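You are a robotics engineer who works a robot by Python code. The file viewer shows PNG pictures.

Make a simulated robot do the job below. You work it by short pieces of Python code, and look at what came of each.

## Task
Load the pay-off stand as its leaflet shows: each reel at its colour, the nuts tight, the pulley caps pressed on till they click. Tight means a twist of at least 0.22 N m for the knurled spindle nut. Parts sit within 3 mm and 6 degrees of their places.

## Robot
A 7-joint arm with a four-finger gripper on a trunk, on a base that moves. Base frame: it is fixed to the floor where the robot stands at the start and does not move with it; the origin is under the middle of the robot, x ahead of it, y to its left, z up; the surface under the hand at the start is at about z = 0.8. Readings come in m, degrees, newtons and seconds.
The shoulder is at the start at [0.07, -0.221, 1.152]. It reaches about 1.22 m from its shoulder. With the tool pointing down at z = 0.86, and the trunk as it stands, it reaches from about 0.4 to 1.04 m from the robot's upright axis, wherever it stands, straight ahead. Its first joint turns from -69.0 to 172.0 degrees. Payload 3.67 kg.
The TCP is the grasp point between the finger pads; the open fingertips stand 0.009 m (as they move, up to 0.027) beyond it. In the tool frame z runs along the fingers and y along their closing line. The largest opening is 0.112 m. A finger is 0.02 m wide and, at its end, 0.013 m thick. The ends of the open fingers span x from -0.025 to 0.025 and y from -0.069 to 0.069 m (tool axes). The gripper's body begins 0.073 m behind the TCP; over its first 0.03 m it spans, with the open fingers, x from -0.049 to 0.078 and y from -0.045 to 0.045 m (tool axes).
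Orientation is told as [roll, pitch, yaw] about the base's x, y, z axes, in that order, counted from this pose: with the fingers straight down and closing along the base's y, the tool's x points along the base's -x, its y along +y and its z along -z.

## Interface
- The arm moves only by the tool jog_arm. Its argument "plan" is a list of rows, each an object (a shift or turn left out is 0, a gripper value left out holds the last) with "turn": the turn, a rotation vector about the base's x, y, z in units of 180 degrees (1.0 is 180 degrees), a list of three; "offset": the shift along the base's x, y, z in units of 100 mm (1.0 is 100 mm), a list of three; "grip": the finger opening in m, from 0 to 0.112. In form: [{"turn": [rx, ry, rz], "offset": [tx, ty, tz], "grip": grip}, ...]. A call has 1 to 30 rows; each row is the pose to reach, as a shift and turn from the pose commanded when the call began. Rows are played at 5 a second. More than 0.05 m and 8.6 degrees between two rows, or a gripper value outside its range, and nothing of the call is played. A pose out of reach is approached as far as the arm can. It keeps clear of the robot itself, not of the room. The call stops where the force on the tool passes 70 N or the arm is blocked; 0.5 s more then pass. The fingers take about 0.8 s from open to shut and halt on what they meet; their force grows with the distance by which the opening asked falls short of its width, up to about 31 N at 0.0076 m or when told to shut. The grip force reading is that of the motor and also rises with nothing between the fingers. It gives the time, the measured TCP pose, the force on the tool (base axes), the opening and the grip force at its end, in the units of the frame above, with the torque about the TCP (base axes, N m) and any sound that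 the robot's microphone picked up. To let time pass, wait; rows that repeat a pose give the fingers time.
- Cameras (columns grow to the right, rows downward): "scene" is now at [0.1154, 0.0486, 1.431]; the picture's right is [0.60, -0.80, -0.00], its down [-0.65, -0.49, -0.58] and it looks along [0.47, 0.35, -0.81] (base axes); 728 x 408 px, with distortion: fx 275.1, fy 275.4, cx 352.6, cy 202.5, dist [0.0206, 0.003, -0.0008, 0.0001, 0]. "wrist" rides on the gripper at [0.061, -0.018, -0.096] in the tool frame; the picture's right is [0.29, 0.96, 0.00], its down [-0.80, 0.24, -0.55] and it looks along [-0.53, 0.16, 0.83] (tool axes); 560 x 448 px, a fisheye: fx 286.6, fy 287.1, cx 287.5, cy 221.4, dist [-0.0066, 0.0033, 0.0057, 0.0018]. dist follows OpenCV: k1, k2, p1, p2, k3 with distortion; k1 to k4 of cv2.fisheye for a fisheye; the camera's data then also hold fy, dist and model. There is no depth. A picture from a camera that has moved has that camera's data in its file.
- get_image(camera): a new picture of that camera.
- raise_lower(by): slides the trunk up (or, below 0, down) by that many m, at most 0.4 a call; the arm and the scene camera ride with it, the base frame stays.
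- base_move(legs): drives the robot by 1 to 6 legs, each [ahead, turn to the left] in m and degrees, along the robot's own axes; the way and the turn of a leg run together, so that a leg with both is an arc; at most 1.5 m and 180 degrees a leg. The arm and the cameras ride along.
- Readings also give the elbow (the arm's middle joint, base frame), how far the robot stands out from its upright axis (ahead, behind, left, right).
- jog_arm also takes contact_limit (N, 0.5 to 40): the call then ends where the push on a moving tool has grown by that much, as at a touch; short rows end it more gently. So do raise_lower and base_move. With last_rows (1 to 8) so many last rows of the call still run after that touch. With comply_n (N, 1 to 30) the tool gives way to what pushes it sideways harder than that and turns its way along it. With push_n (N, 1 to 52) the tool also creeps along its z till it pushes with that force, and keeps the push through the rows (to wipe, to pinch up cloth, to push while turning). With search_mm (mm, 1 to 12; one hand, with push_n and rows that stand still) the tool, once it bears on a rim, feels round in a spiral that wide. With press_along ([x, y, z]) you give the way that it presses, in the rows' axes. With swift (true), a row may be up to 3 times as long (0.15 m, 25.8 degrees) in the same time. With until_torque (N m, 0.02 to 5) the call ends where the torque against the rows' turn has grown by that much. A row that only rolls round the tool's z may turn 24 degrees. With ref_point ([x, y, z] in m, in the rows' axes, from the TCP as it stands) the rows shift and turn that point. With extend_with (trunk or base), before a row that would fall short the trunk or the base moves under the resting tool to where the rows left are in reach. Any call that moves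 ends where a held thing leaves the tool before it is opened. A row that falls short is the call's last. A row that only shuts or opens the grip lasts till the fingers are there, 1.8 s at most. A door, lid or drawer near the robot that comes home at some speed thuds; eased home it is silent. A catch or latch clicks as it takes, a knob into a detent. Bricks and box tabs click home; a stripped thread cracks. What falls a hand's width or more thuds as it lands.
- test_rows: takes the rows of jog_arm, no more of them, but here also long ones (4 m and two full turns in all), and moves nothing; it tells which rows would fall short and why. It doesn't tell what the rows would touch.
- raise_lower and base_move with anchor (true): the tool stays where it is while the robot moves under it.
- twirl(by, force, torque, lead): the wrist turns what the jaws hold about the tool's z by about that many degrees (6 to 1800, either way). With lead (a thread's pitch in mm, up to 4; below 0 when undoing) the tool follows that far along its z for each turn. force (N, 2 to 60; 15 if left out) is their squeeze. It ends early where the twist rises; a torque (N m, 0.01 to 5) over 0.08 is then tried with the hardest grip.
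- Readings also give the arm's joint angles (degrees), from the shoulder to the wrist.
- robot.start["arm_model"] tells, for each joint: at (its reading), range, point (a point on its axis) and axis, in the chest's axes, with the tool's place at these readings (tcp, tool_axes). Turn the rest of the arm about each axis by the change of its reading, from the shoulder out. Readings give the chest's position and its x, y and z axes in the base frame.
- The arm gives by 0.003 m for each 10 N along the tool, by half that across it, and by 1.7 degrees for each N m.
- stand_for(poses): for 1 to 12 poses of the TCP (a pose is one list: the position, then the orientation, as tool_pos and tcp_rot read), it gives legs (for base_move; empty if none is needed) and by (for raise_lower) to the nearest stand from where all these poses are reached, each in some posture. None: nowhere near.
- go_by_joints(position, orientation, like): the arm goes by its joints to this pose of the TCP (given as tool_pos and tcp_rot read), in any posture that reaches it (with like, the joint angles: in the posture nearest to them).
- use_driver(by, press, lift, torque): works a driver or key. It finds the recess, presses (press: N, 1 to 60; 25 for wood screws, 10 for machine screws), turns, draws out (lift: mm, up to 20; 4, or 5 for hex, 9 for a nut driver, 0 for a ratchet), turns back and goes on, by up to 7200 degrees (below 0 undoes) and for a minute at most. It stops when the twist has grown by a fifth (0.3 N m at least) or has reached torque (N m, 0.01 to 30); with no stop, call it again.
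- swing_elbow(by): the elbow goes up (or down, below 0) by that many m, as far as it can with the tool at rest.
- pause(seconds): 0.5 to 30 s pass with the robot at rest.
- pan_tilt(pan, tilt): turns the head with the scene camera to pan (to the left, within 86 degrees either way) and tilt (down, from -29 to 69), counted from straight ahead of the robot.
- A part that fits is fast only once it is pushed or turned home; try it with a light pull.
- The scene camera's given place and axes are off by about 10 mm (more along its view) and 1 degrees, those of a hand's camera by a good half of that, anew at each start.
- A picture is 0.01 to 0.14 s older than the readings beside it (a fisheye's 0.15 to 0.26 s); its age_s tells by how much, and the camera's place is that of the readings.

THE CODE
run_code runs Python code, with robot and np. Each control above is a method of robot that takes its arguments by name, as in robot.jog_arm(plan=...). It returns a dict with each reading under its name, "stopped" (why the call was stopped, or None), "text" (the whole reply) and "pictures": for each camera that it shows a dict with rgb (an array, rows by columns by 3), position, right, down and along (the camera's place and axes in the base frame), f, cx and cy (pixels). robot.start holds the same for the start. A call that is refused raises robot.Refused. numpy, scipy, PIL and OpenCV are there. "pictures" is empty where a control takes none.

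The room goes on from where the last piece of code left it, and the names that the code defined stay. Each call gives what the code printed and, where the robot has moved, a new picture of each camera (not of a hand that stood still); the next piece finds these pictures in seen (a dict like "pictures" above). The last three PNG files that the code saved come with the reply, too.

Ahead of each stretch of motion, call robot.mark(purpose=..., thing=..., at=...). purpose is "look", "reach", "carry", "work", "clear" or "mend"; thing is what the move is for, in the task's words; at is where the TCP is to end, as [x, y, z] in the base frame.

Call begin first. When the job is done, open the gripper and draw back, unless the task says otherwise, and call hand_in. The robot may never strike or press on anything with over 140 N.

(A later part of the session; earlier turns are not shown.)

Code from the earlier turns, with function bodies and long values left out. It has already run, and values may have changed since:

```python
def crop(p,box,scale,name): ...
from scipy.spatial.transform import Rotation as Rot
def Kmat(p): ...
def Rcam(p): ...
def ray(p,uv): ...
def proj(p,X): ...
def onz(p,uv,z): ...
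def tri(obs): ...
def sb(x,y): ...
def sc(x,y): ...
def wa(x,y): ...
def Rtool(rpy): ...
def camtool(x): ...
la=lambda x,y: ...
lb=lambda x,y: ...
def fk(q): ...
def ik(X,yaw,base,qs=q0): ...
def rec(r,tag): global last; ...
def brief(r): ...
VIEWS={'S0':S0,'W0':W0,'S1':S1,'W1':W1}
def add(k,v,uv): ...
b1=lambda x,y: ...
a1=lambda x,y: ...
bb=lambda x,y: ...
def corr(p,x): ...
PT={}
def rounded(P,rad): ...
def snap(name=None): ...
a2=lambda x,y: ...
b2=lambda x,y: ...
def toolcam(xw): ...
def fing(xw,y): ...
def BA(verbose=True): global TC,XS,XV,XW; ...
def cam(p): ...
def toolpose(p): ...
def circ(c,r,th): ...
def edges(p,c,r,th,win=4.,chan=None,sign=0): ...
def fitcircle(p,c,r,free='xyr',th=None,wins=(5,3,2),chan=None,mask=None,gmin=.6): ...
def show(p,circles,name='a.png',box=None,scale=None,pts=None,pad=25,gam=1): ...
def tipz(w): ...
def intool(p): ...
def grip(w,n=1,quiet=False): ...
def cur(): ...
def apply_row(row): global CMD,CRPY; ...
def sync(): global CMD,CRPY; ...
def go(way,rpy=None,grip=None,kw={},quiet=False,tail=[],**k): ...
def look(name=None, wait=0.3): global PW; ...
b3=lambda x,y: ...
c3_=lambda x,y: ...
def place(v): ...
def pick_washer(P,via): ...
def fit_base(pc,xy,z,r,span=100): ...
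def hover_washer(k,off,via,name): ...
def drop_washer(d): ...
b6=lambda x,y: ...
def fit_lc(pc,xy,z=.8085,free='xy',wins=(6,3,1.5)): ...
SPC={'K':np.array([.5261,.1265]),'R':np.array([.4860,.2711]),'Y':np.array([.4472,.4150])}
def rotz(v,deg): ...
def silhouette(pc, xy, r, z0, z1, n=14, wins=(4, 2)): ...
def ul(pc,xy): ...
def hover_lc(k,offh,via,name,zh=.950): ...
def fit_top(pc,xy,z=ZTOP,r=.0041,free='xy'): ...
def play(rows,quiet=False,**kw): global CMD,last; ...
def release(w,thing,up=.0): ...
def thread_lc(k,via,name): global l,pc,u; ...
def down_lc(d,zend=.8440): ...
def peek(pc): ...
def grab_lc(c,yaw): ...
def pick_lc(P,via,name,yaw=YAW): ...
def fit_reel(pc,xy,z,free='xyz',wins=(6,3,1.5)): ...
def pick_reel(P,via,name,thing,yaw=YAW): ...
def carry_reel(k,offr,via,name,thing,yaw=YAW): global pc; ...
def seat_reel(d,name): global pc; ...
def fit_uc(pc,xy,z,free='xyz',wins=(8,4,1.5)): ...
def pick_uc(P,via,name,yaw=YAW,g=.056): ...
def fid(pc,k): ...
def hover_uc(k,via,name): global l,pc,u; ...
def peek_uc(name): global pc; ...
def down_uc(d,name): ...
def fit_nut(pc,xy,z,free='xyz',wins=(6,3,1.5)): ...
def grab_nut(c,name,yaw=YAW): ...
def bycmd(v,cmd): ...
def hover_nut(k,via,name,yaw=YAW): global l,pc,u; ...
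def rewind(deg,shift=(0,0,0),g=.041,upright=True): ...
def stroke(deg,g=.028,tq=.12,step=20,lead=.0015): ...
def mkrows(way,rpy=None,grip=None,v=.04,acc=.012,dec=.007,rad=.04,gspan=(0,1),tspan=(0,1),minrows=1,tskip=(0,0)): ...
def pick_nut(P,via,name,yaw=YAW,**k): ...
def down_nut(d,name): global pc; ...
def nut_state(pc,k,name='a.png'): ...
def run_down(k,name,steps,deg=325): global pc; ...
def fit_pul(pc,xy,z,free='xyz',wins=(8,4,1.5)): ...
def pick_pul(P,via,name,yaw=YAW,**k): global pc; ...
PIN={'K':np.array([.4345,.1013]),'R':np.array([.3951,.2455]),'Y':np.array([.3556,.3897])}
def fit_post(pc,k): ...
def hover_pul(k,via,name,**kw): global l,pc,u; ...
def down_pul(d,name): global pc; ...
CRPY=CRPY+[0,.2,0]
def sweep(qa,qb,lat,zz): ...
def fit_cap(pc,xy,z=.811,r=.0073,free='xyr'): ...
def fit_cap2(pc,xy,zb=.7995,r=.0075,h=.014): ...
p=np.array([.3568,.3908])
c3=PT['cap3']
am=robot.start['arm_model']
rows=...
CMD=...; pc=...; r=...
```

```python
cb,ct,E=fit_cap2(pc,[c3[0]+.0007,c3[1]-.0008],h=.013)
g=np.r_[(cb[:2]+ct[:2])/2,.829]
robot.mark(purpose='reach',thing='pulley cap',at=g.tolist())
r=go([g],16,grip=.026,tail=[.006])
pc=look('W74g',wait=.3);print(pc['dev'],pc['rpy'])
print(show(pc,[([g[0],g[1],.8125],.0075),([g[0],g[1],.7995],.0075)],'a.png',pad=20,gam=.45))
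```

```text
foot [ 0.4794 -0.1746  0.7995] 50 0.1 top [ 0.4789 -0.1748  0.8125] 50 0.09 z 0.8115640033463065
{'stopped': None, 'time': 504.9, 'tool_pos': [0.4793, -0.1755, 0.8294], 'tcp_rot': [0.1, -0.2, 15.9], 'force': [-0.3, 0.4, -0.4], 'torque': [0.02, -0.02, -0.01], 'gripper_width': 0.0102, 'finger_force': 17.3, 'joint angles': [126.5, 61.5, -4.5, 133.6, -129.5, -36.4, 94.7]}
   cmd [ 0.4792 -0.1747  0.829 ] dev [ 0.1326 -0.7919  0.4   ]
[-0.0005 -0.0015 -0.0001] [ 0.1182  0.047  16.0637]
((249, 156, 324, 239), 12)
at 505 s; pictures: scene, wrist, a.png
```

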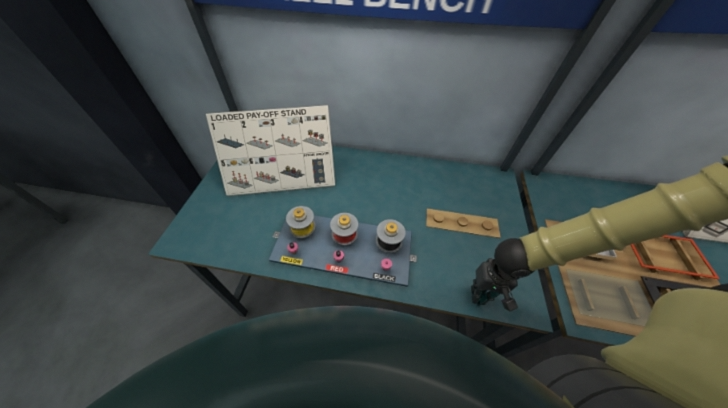

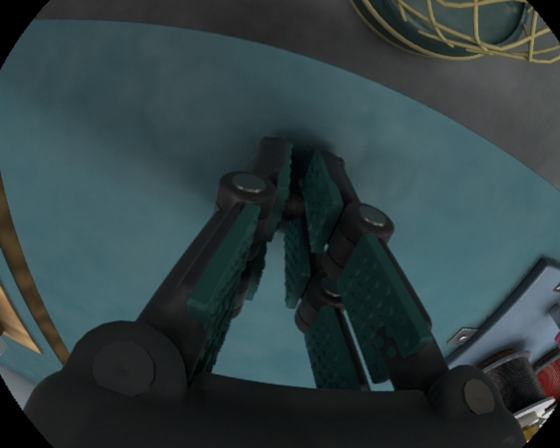

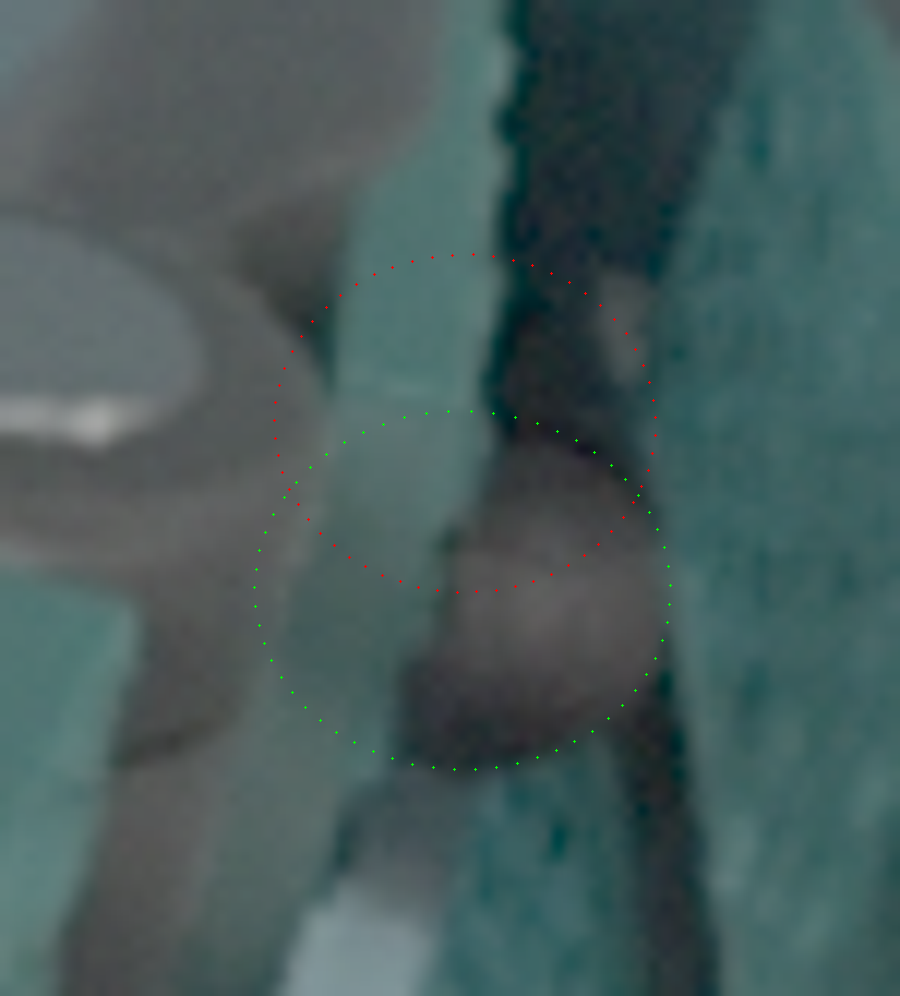

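```python
p=np.array(PIN['K'])+[.0005,.0010]
robot.mark(purpose='carry',thing='pulley cap',at=[p[0],p[1],.886])
way=[[CMD[0],CMD[1],.872],[.452,-.005,.925],[p[0],p[1],.925],[p[0],p[1],.903]]
tr=robot.test_rows(plan=mkrows(way,16,rad=.03))['text'];print(tr)
if 'every row' in tr:
    r=go(way,16,rad=.03)
    pc=look('W75',wait=0);print(pc['dev'],pc['rpy'])
    A=196
    cR,_,i=fitcircle(pc,[*PIN['R'],.8505],.016,free='xy',wins=(8,4),chan=[.9,.1,.4],gmin=1);cR,_,i=fitcircle(pc,cR,.016,free='xyz',wins=(2,1.5),chan=[.9,.1,.4],gmin=1);print('R pulley',(cR-[*PIN['R'],.8505])*1000,i['n'],i['med'])
    cs,_,i=fitcircle(pc,[*SPC['K'],.9133],.004,free='xy',wins=(4,2));print('spindle',(cs[:2]-SPC['K'])*1000,i['n'])
    th=np.radians(np.linspace(A-62,A+18,40))
    for zb in (.8385,.8395,.8405):
        c_,r_,i=fitcircle(pc,[p[0],p[1],zb],.016,free='xy',th=th,wins=(5,3,2),chan=[.9,-.4,-.2]);print('arc',zb,(c_[:2]-PIN['K'])*1000,i['n'],i['med'])
    show(pc,[(c_,.016),([c_[0],c_[1],c_[2]+.012],.016),([c_[0],c_[1],c_[2]+.012],.003),([*CMD[:2],CMD[2]-.0295],.0075),([*CMD[:2],CMD[2]-.0165],.0075)],'a.png',pad=10,gam=.6,pts=i['E'])
```

```text
every row is in reach
{'stopped': None, 'time': 507.7, 'tool_pos': [0.4347, 0.1005, 0.9041], 'tcp_rot': [0.0, -0.1, 15.9], 'force': [-1.1, 0.3, 0.3], 'torque': [-0.01, 0.01, -0.02], 'gripper_width': 0.0102, 'finger_force': 17.7, 'joint angles': [114.2, 31.9, 29.0, 133.0, -109.0, -42.0, 114.9]}
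   cmd [0.435  0.1023 0.903 ] dev [-0.3 -1.8  1.1]
[-0.0018 -0.0001  0.0013] [ 0.0188  0.0412 16.125 ]
R pulley [ 1.2795 -0.4974 -1.7559] 74 0.15
spindle [-1.3716 -0.6944] 64
arc 0.8385 [ 1.2561 -0.53  ] 36 0.27
arc 0.8395 [ 1.0179 -0.7398] 36 0.28
arc 0.8405 [ 0.7794 -0.956 ] 36 0.28
at 508 s; pictures: scene, wrist, a.png
```

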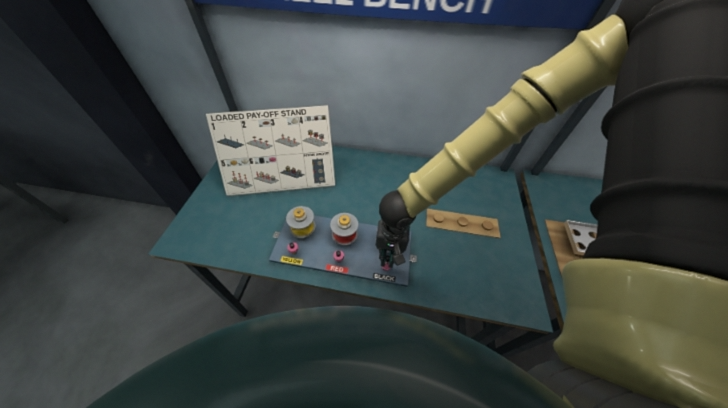

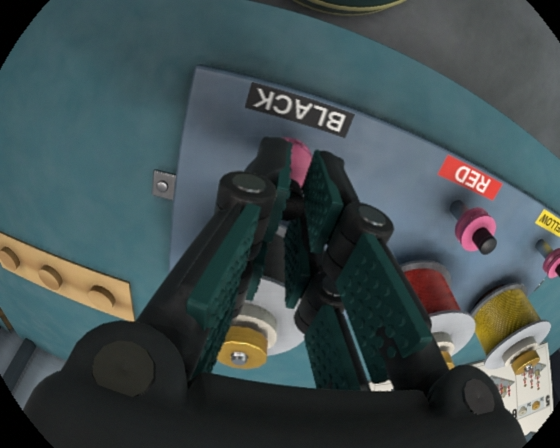

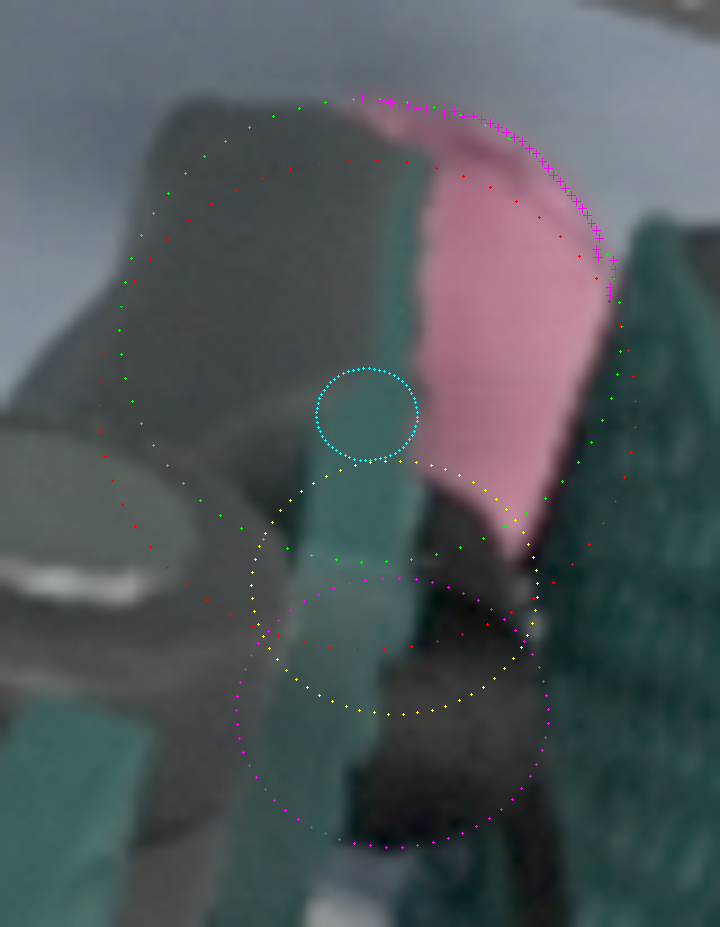

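```python
a=np.array([.4354,.1018])
robot.mark(purpose='carry',thing='pulley cap',at=[a[0],a[1],.886])
rows=[{'offset':[*((a-CMD[:2])*10),(z-CMD[2])*10]} for z in (.897,.893,.890,.8875,.885,.883,.881,.879)]
r=play(rows,contact_limit=4);print([l for l in r['text'].split('\n') if 'heard' in l])
if r['stopped'] and CMD[2]<.888:
    robot.mark(purpose='work',thing='pulley cap',at=[CMD[0],CMD[1],.880])
    rows=[{'offset':[0,0,-dz*10]} for dz in (.001,.003,.005,.007,.009,.011,.013,.015)]
    r=play(rows,contact_limit=22);print(r['text'])
```

```text
{'stopped': "stopped in row 8: the force on the tool changed by as much as was asked; the commanded pose now lies on the row's line, as far along as the tool got", 'time': 510.0, 'tool_pos': [0.4326, 0.101, 0.8837], 'tcp_rot': [0.2, -0.1, 15.9], 'force': [-2.1, 1.0, 0.9], 'torque': [0.04, 0.02, 0.0], 'gripper_width': 0.0102, 'finger_force': 17.3, 'joint angles': [111.6, 31.6, 28.8, 131.7, -111.7, -41.6, 116.4]}
   cmd [0.4354 0.1018 0.8837] dev [-2.8 -0.8  0. ]
[]
{'stopped': "stopped in row 7: the force on the tool changed by as much as was asked; the commanded pose now lies on the row's line, as far along as the tool got", 'time': 511.8, 'tool_pos': [0.4327, 0.1012, 0.8815], 'tcp_rot': [0.1, 0.1, 16.0], 'force': [-3.9, -1.4, -0.3], 'torque': [0.09, 0.1, 0.02], 'gripper_width': 0.0102, 'finger_force': 16.5, 'joint angles': [111.5, 31.5, 28.7, 131.6, -111.8, -41.4, 116.3]}
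   cmd [0.4354 0.1018 0.8815] dev [-2.7 -0.6  0. ]
time: 511.8
tool_pos: [0.4327, 0.1012, 0.8815]
tcp_rot: [0.1, 0.1, 16.0]
force: [-3.9, -1.4, -0.3]
torque: [0.09, 0.1, 0.02]
gripper_width: 0.0102
finger_force: 16.5
joint angles: [111.5, 31.5, 28.7, 131.6, -111.8, -41.4, 116.3]
elbow: [0.6158, -0.1499, 1.4715]
joints allow a turn about the tool's z of: [60.0, -360.0]
trunk travel left (down, up): [-0.784, 0.056]
robot x, y, heading: [-0.0646, -0.0189, 32.8]
stands out: [0.588, 0.28, 0.3, 0.571]
chest position: [-0.0657, -0.0199, 1.3346]
chest axes: [[0.841, 0.541, 0.0002], [-0.541, 0.841, 0.0003], [0.0, -0.0003, 1.0]]
head pan, tilt: [-5.9, 52.1]
heard: snap
stopped in row 7: the force on the tool changed by as much as was asked; the commanded pose now lies on the row's line, as far along as the tool got
at 512 s; pictures: scene, wrist
```

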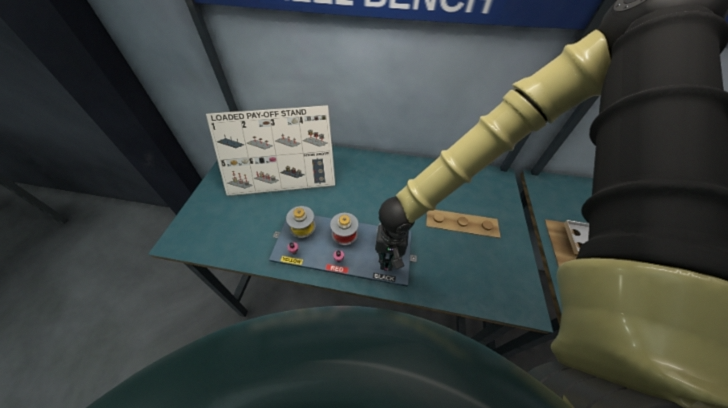

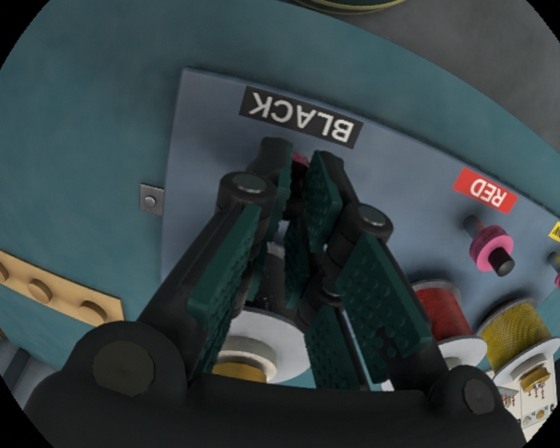

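```python
robot.mark(purpose='work',thing='pulley cap',at=[CMD[0],CMD[1],CMD[2]+.001])
z0=CMD[2]
rows=[{'offset':[0,0,dz*10]} for dz in (.0006,.0012,.0018,.0024)]
r=play(rows,contact_limit=4);print([l for l in r['text'].split('\n') if 'heard' in l])
if r['stopped'] and CMD[2]<z0+.002:
    release(.032,'pulley cap')
    end=[.505,-.005,1.0]
    robot.mark(purpose='clear',thing='pulley cap',at=end)
    way=[[CMD[0],CMD[1],.965],end]
    print(robot.test_rows(plan=mkrows(way,16))['text'])
    r=go(way,16,grip=.09,gspan=(.35,1));print([l for l in r['text'].split('\n') if 'heard' in l])
    pc=look('W76',wait=.3)
    crop(pc,(330,60,560,400),3,'a.png')
    s=robot.get_image(camera='scene')['pictures']['scene'];VIEWS['S9']=s
    crop(s,(255,190,435,295),7,'s.png')
```

```text
{'stopped': "stopped in row 4: the force on the tool changed by as much as was asked; the commanded pose now lies on the row's line, as far along as the tool got", 'time': 513.2, 'tool_pos': [0.4327, 0.1011, 0.8815], 'tcp_rot': [0.2, 0.0, 16.0], 'force': [-1.5, 0.6, -0.7], 'torque': [0.1, 0.08, 0.02], 'gripper_width': 0.0102, 'finger_force': 16.6, 'joint angles': [111.5, 31.6, 28.7, 131.7, -112.1, -41.4, 116.5]}
   cmd [0.4354 0.1018 0.8815] dev [-2.7 -0.7  0. ]
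[]
every row is in reach
{'stopped': None, 'time': 516.7, 'tool_pos': [0.504, -0.0061, 0.9997], 'tcp_rot': [0.0, 0.0, 16.0], 'force': [0.9, 0.2, 0.8], 'torque': [0.0, 0.0, 0.04], 'gripper_width': 0.0896, 'finger_force': 0.1, 'joint angles': [136.0, 47.3, 15.0, 136.8, -94.4, -43.9, 87.9]}
   cmd [ 0.505 -0.005  1.   ] dev [-1.  -1.1 -0.3]
[]
at 517 s; pictures: scene, wrist, a.png, s.png
```

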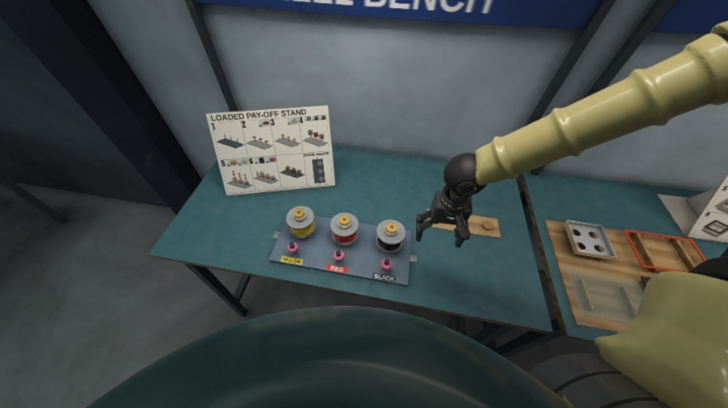

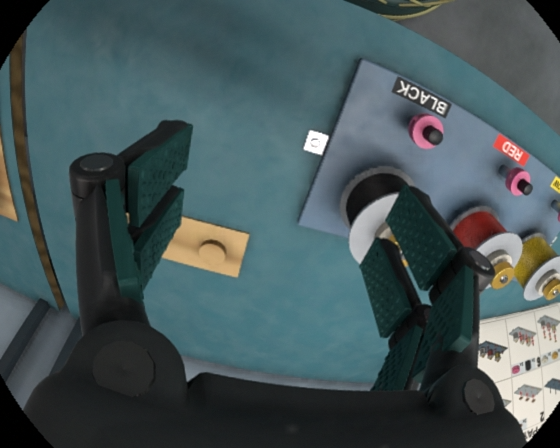

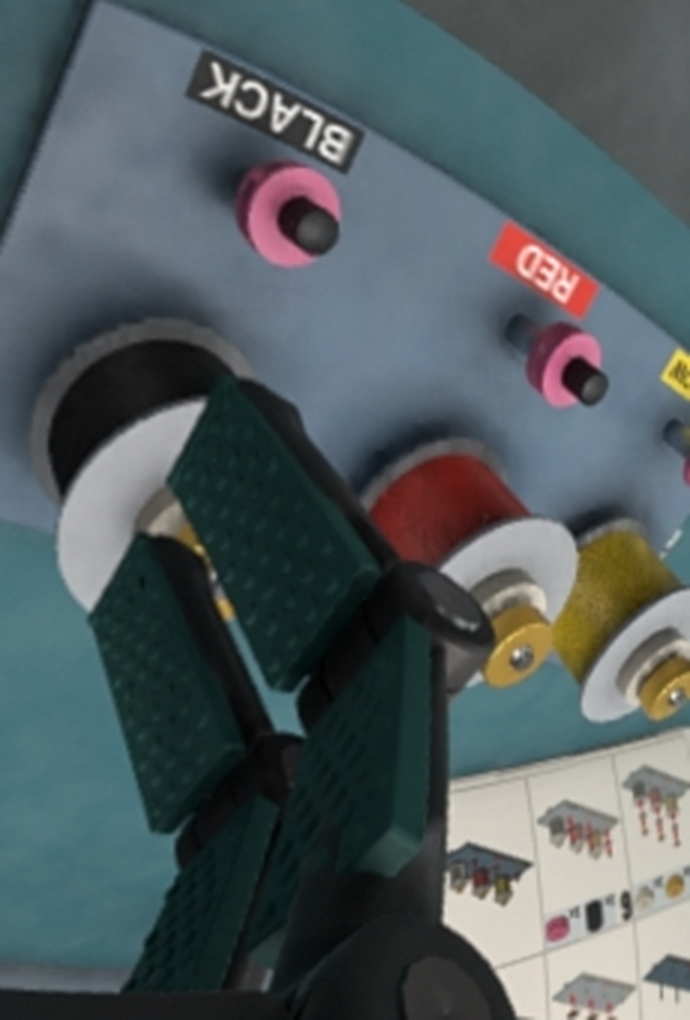

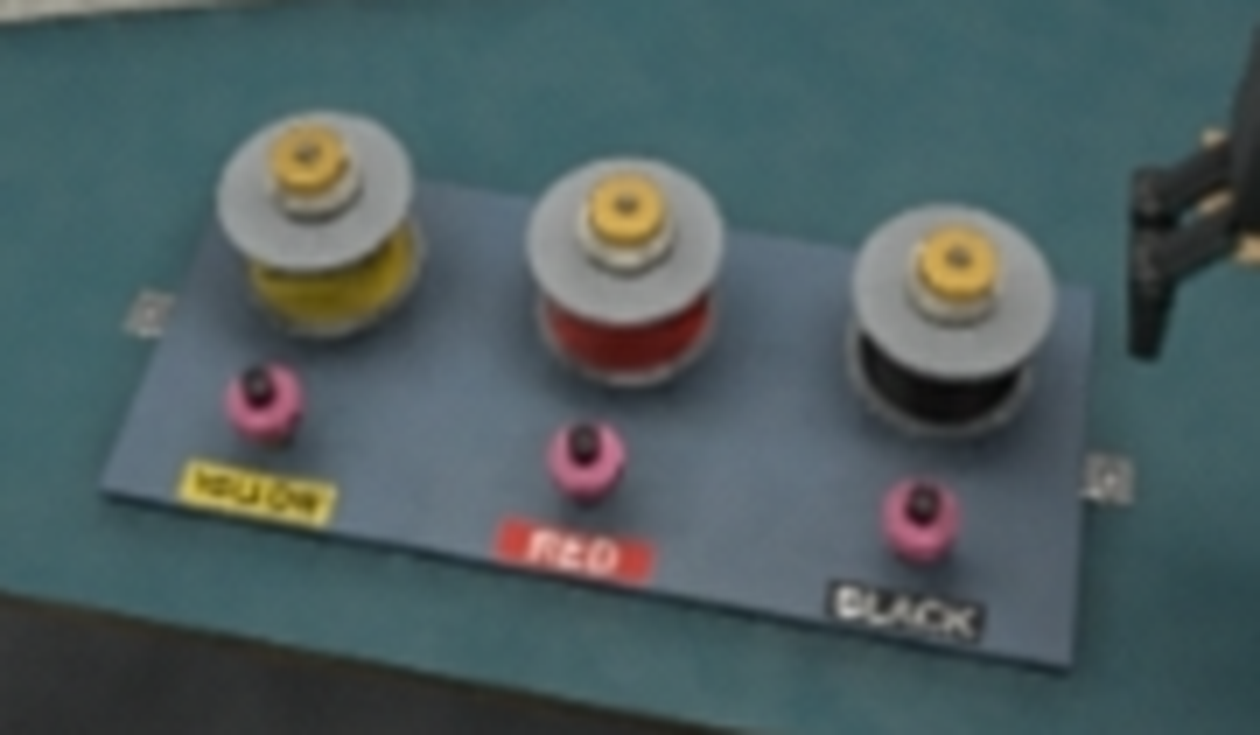

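```python
cs_=[]
for k in 'KR':
    cP,_,i=fitcircle(pc,[*PIN[k],.8505],.016,free='xy',wins=(6,3),chan=[.9,.1,.4],gmin=1);cP,_,i=fitcircle(pc,cP,.016,free='xy',wins=(2,1.5),chan=[.9,.1,.4],gmin=1)
    u=cP[:2]-pc['position'][:2];a0=np.arctan2(-u[1],-u[0])
    cz,_,j=fitcircle(pc,[cP[0],cP[1],.8515],.0075,free='z',th=a0+np.radians(np.linspace(-60,60,30)),wins=(3,1.5),gmin=.5)
    print(k,'pulley',cP,'cap foot z',cz[2]);cs_+=[(cP,.016),(cz,.0075),(cz+[0,0,.013],.0075)]
show(pc,cs_,'a.png',pad=10,gam=.7)
s=corr(VIEWS['S9'],XS+XV['S1'])
P=np.array([PT[k] for k in ('leafBR','leafBL','leafTR','leafTL','card1','card2','card3','card4','plate_a','plate_b','plate_c','plate_d')])
show(s,[([*SPC[k],.9133],.004) for k in 'KRY'],'b.png',box=(140,90,570,340),scale=3,pts=proj(s,P))
```

```text
K pulley [0.4345 0.1021 0.8505] cap foot z 0.8530619022813722
R pulley [0.3945 0.2473 0.8505] cap foot z 0.8522932179403832
at 517 s; pictures: a.png, b.png
```

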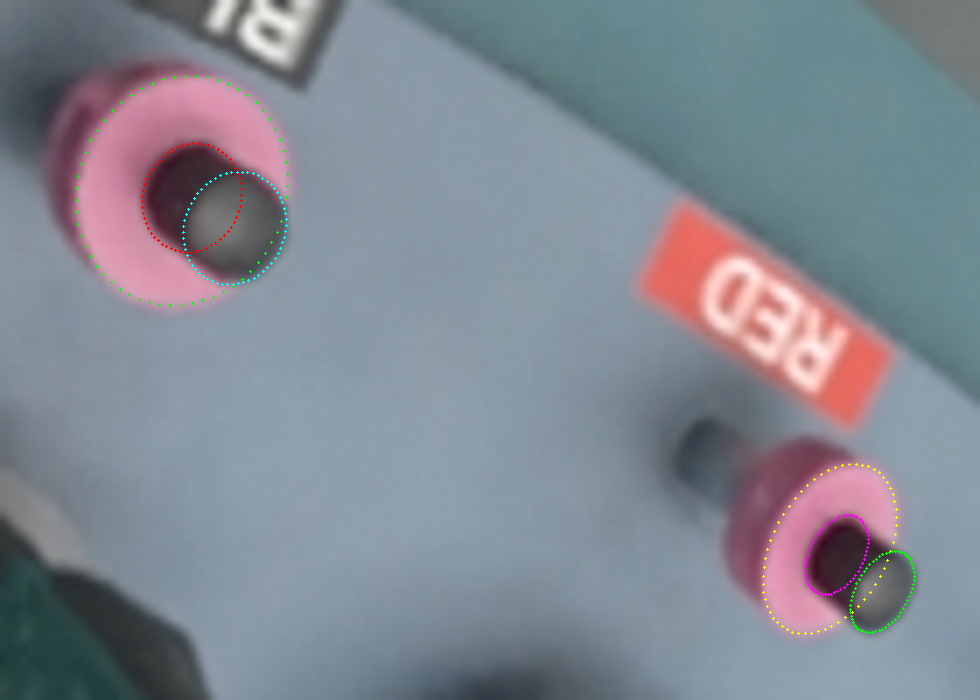

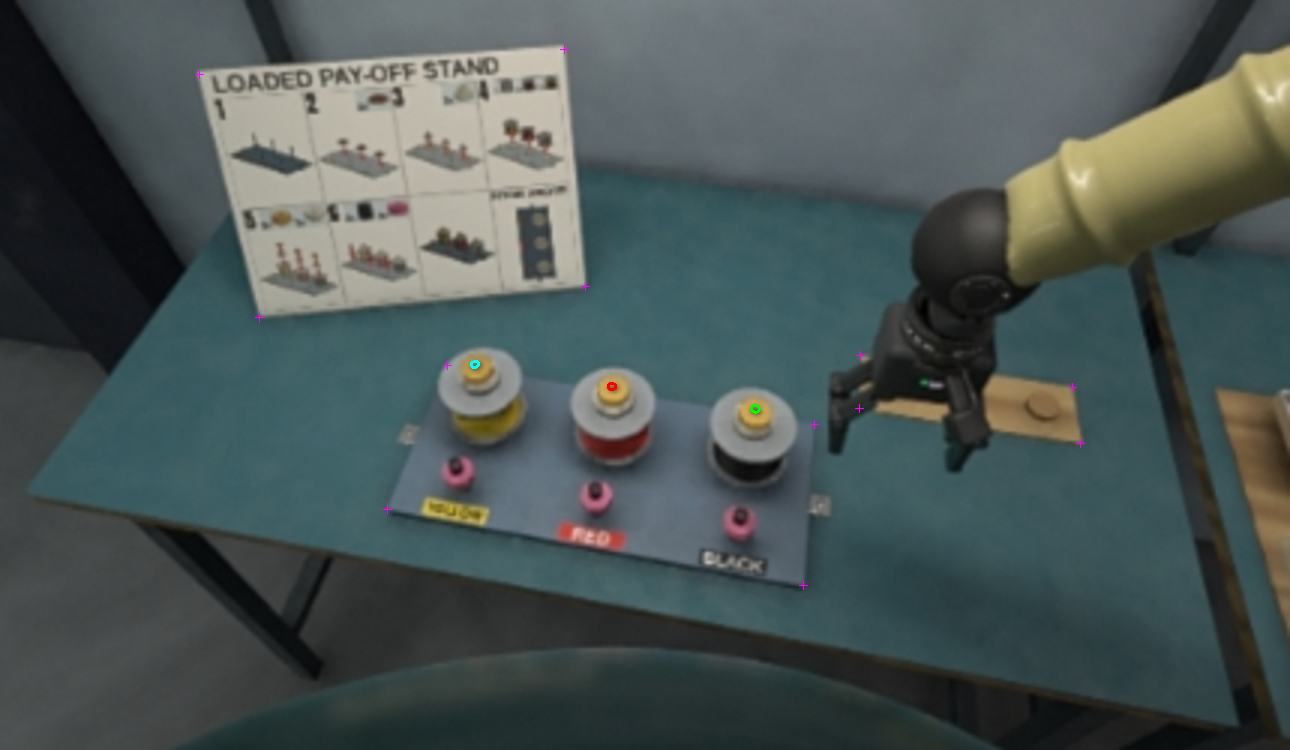

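Request:
hand_in()

```text
Handed in.
```

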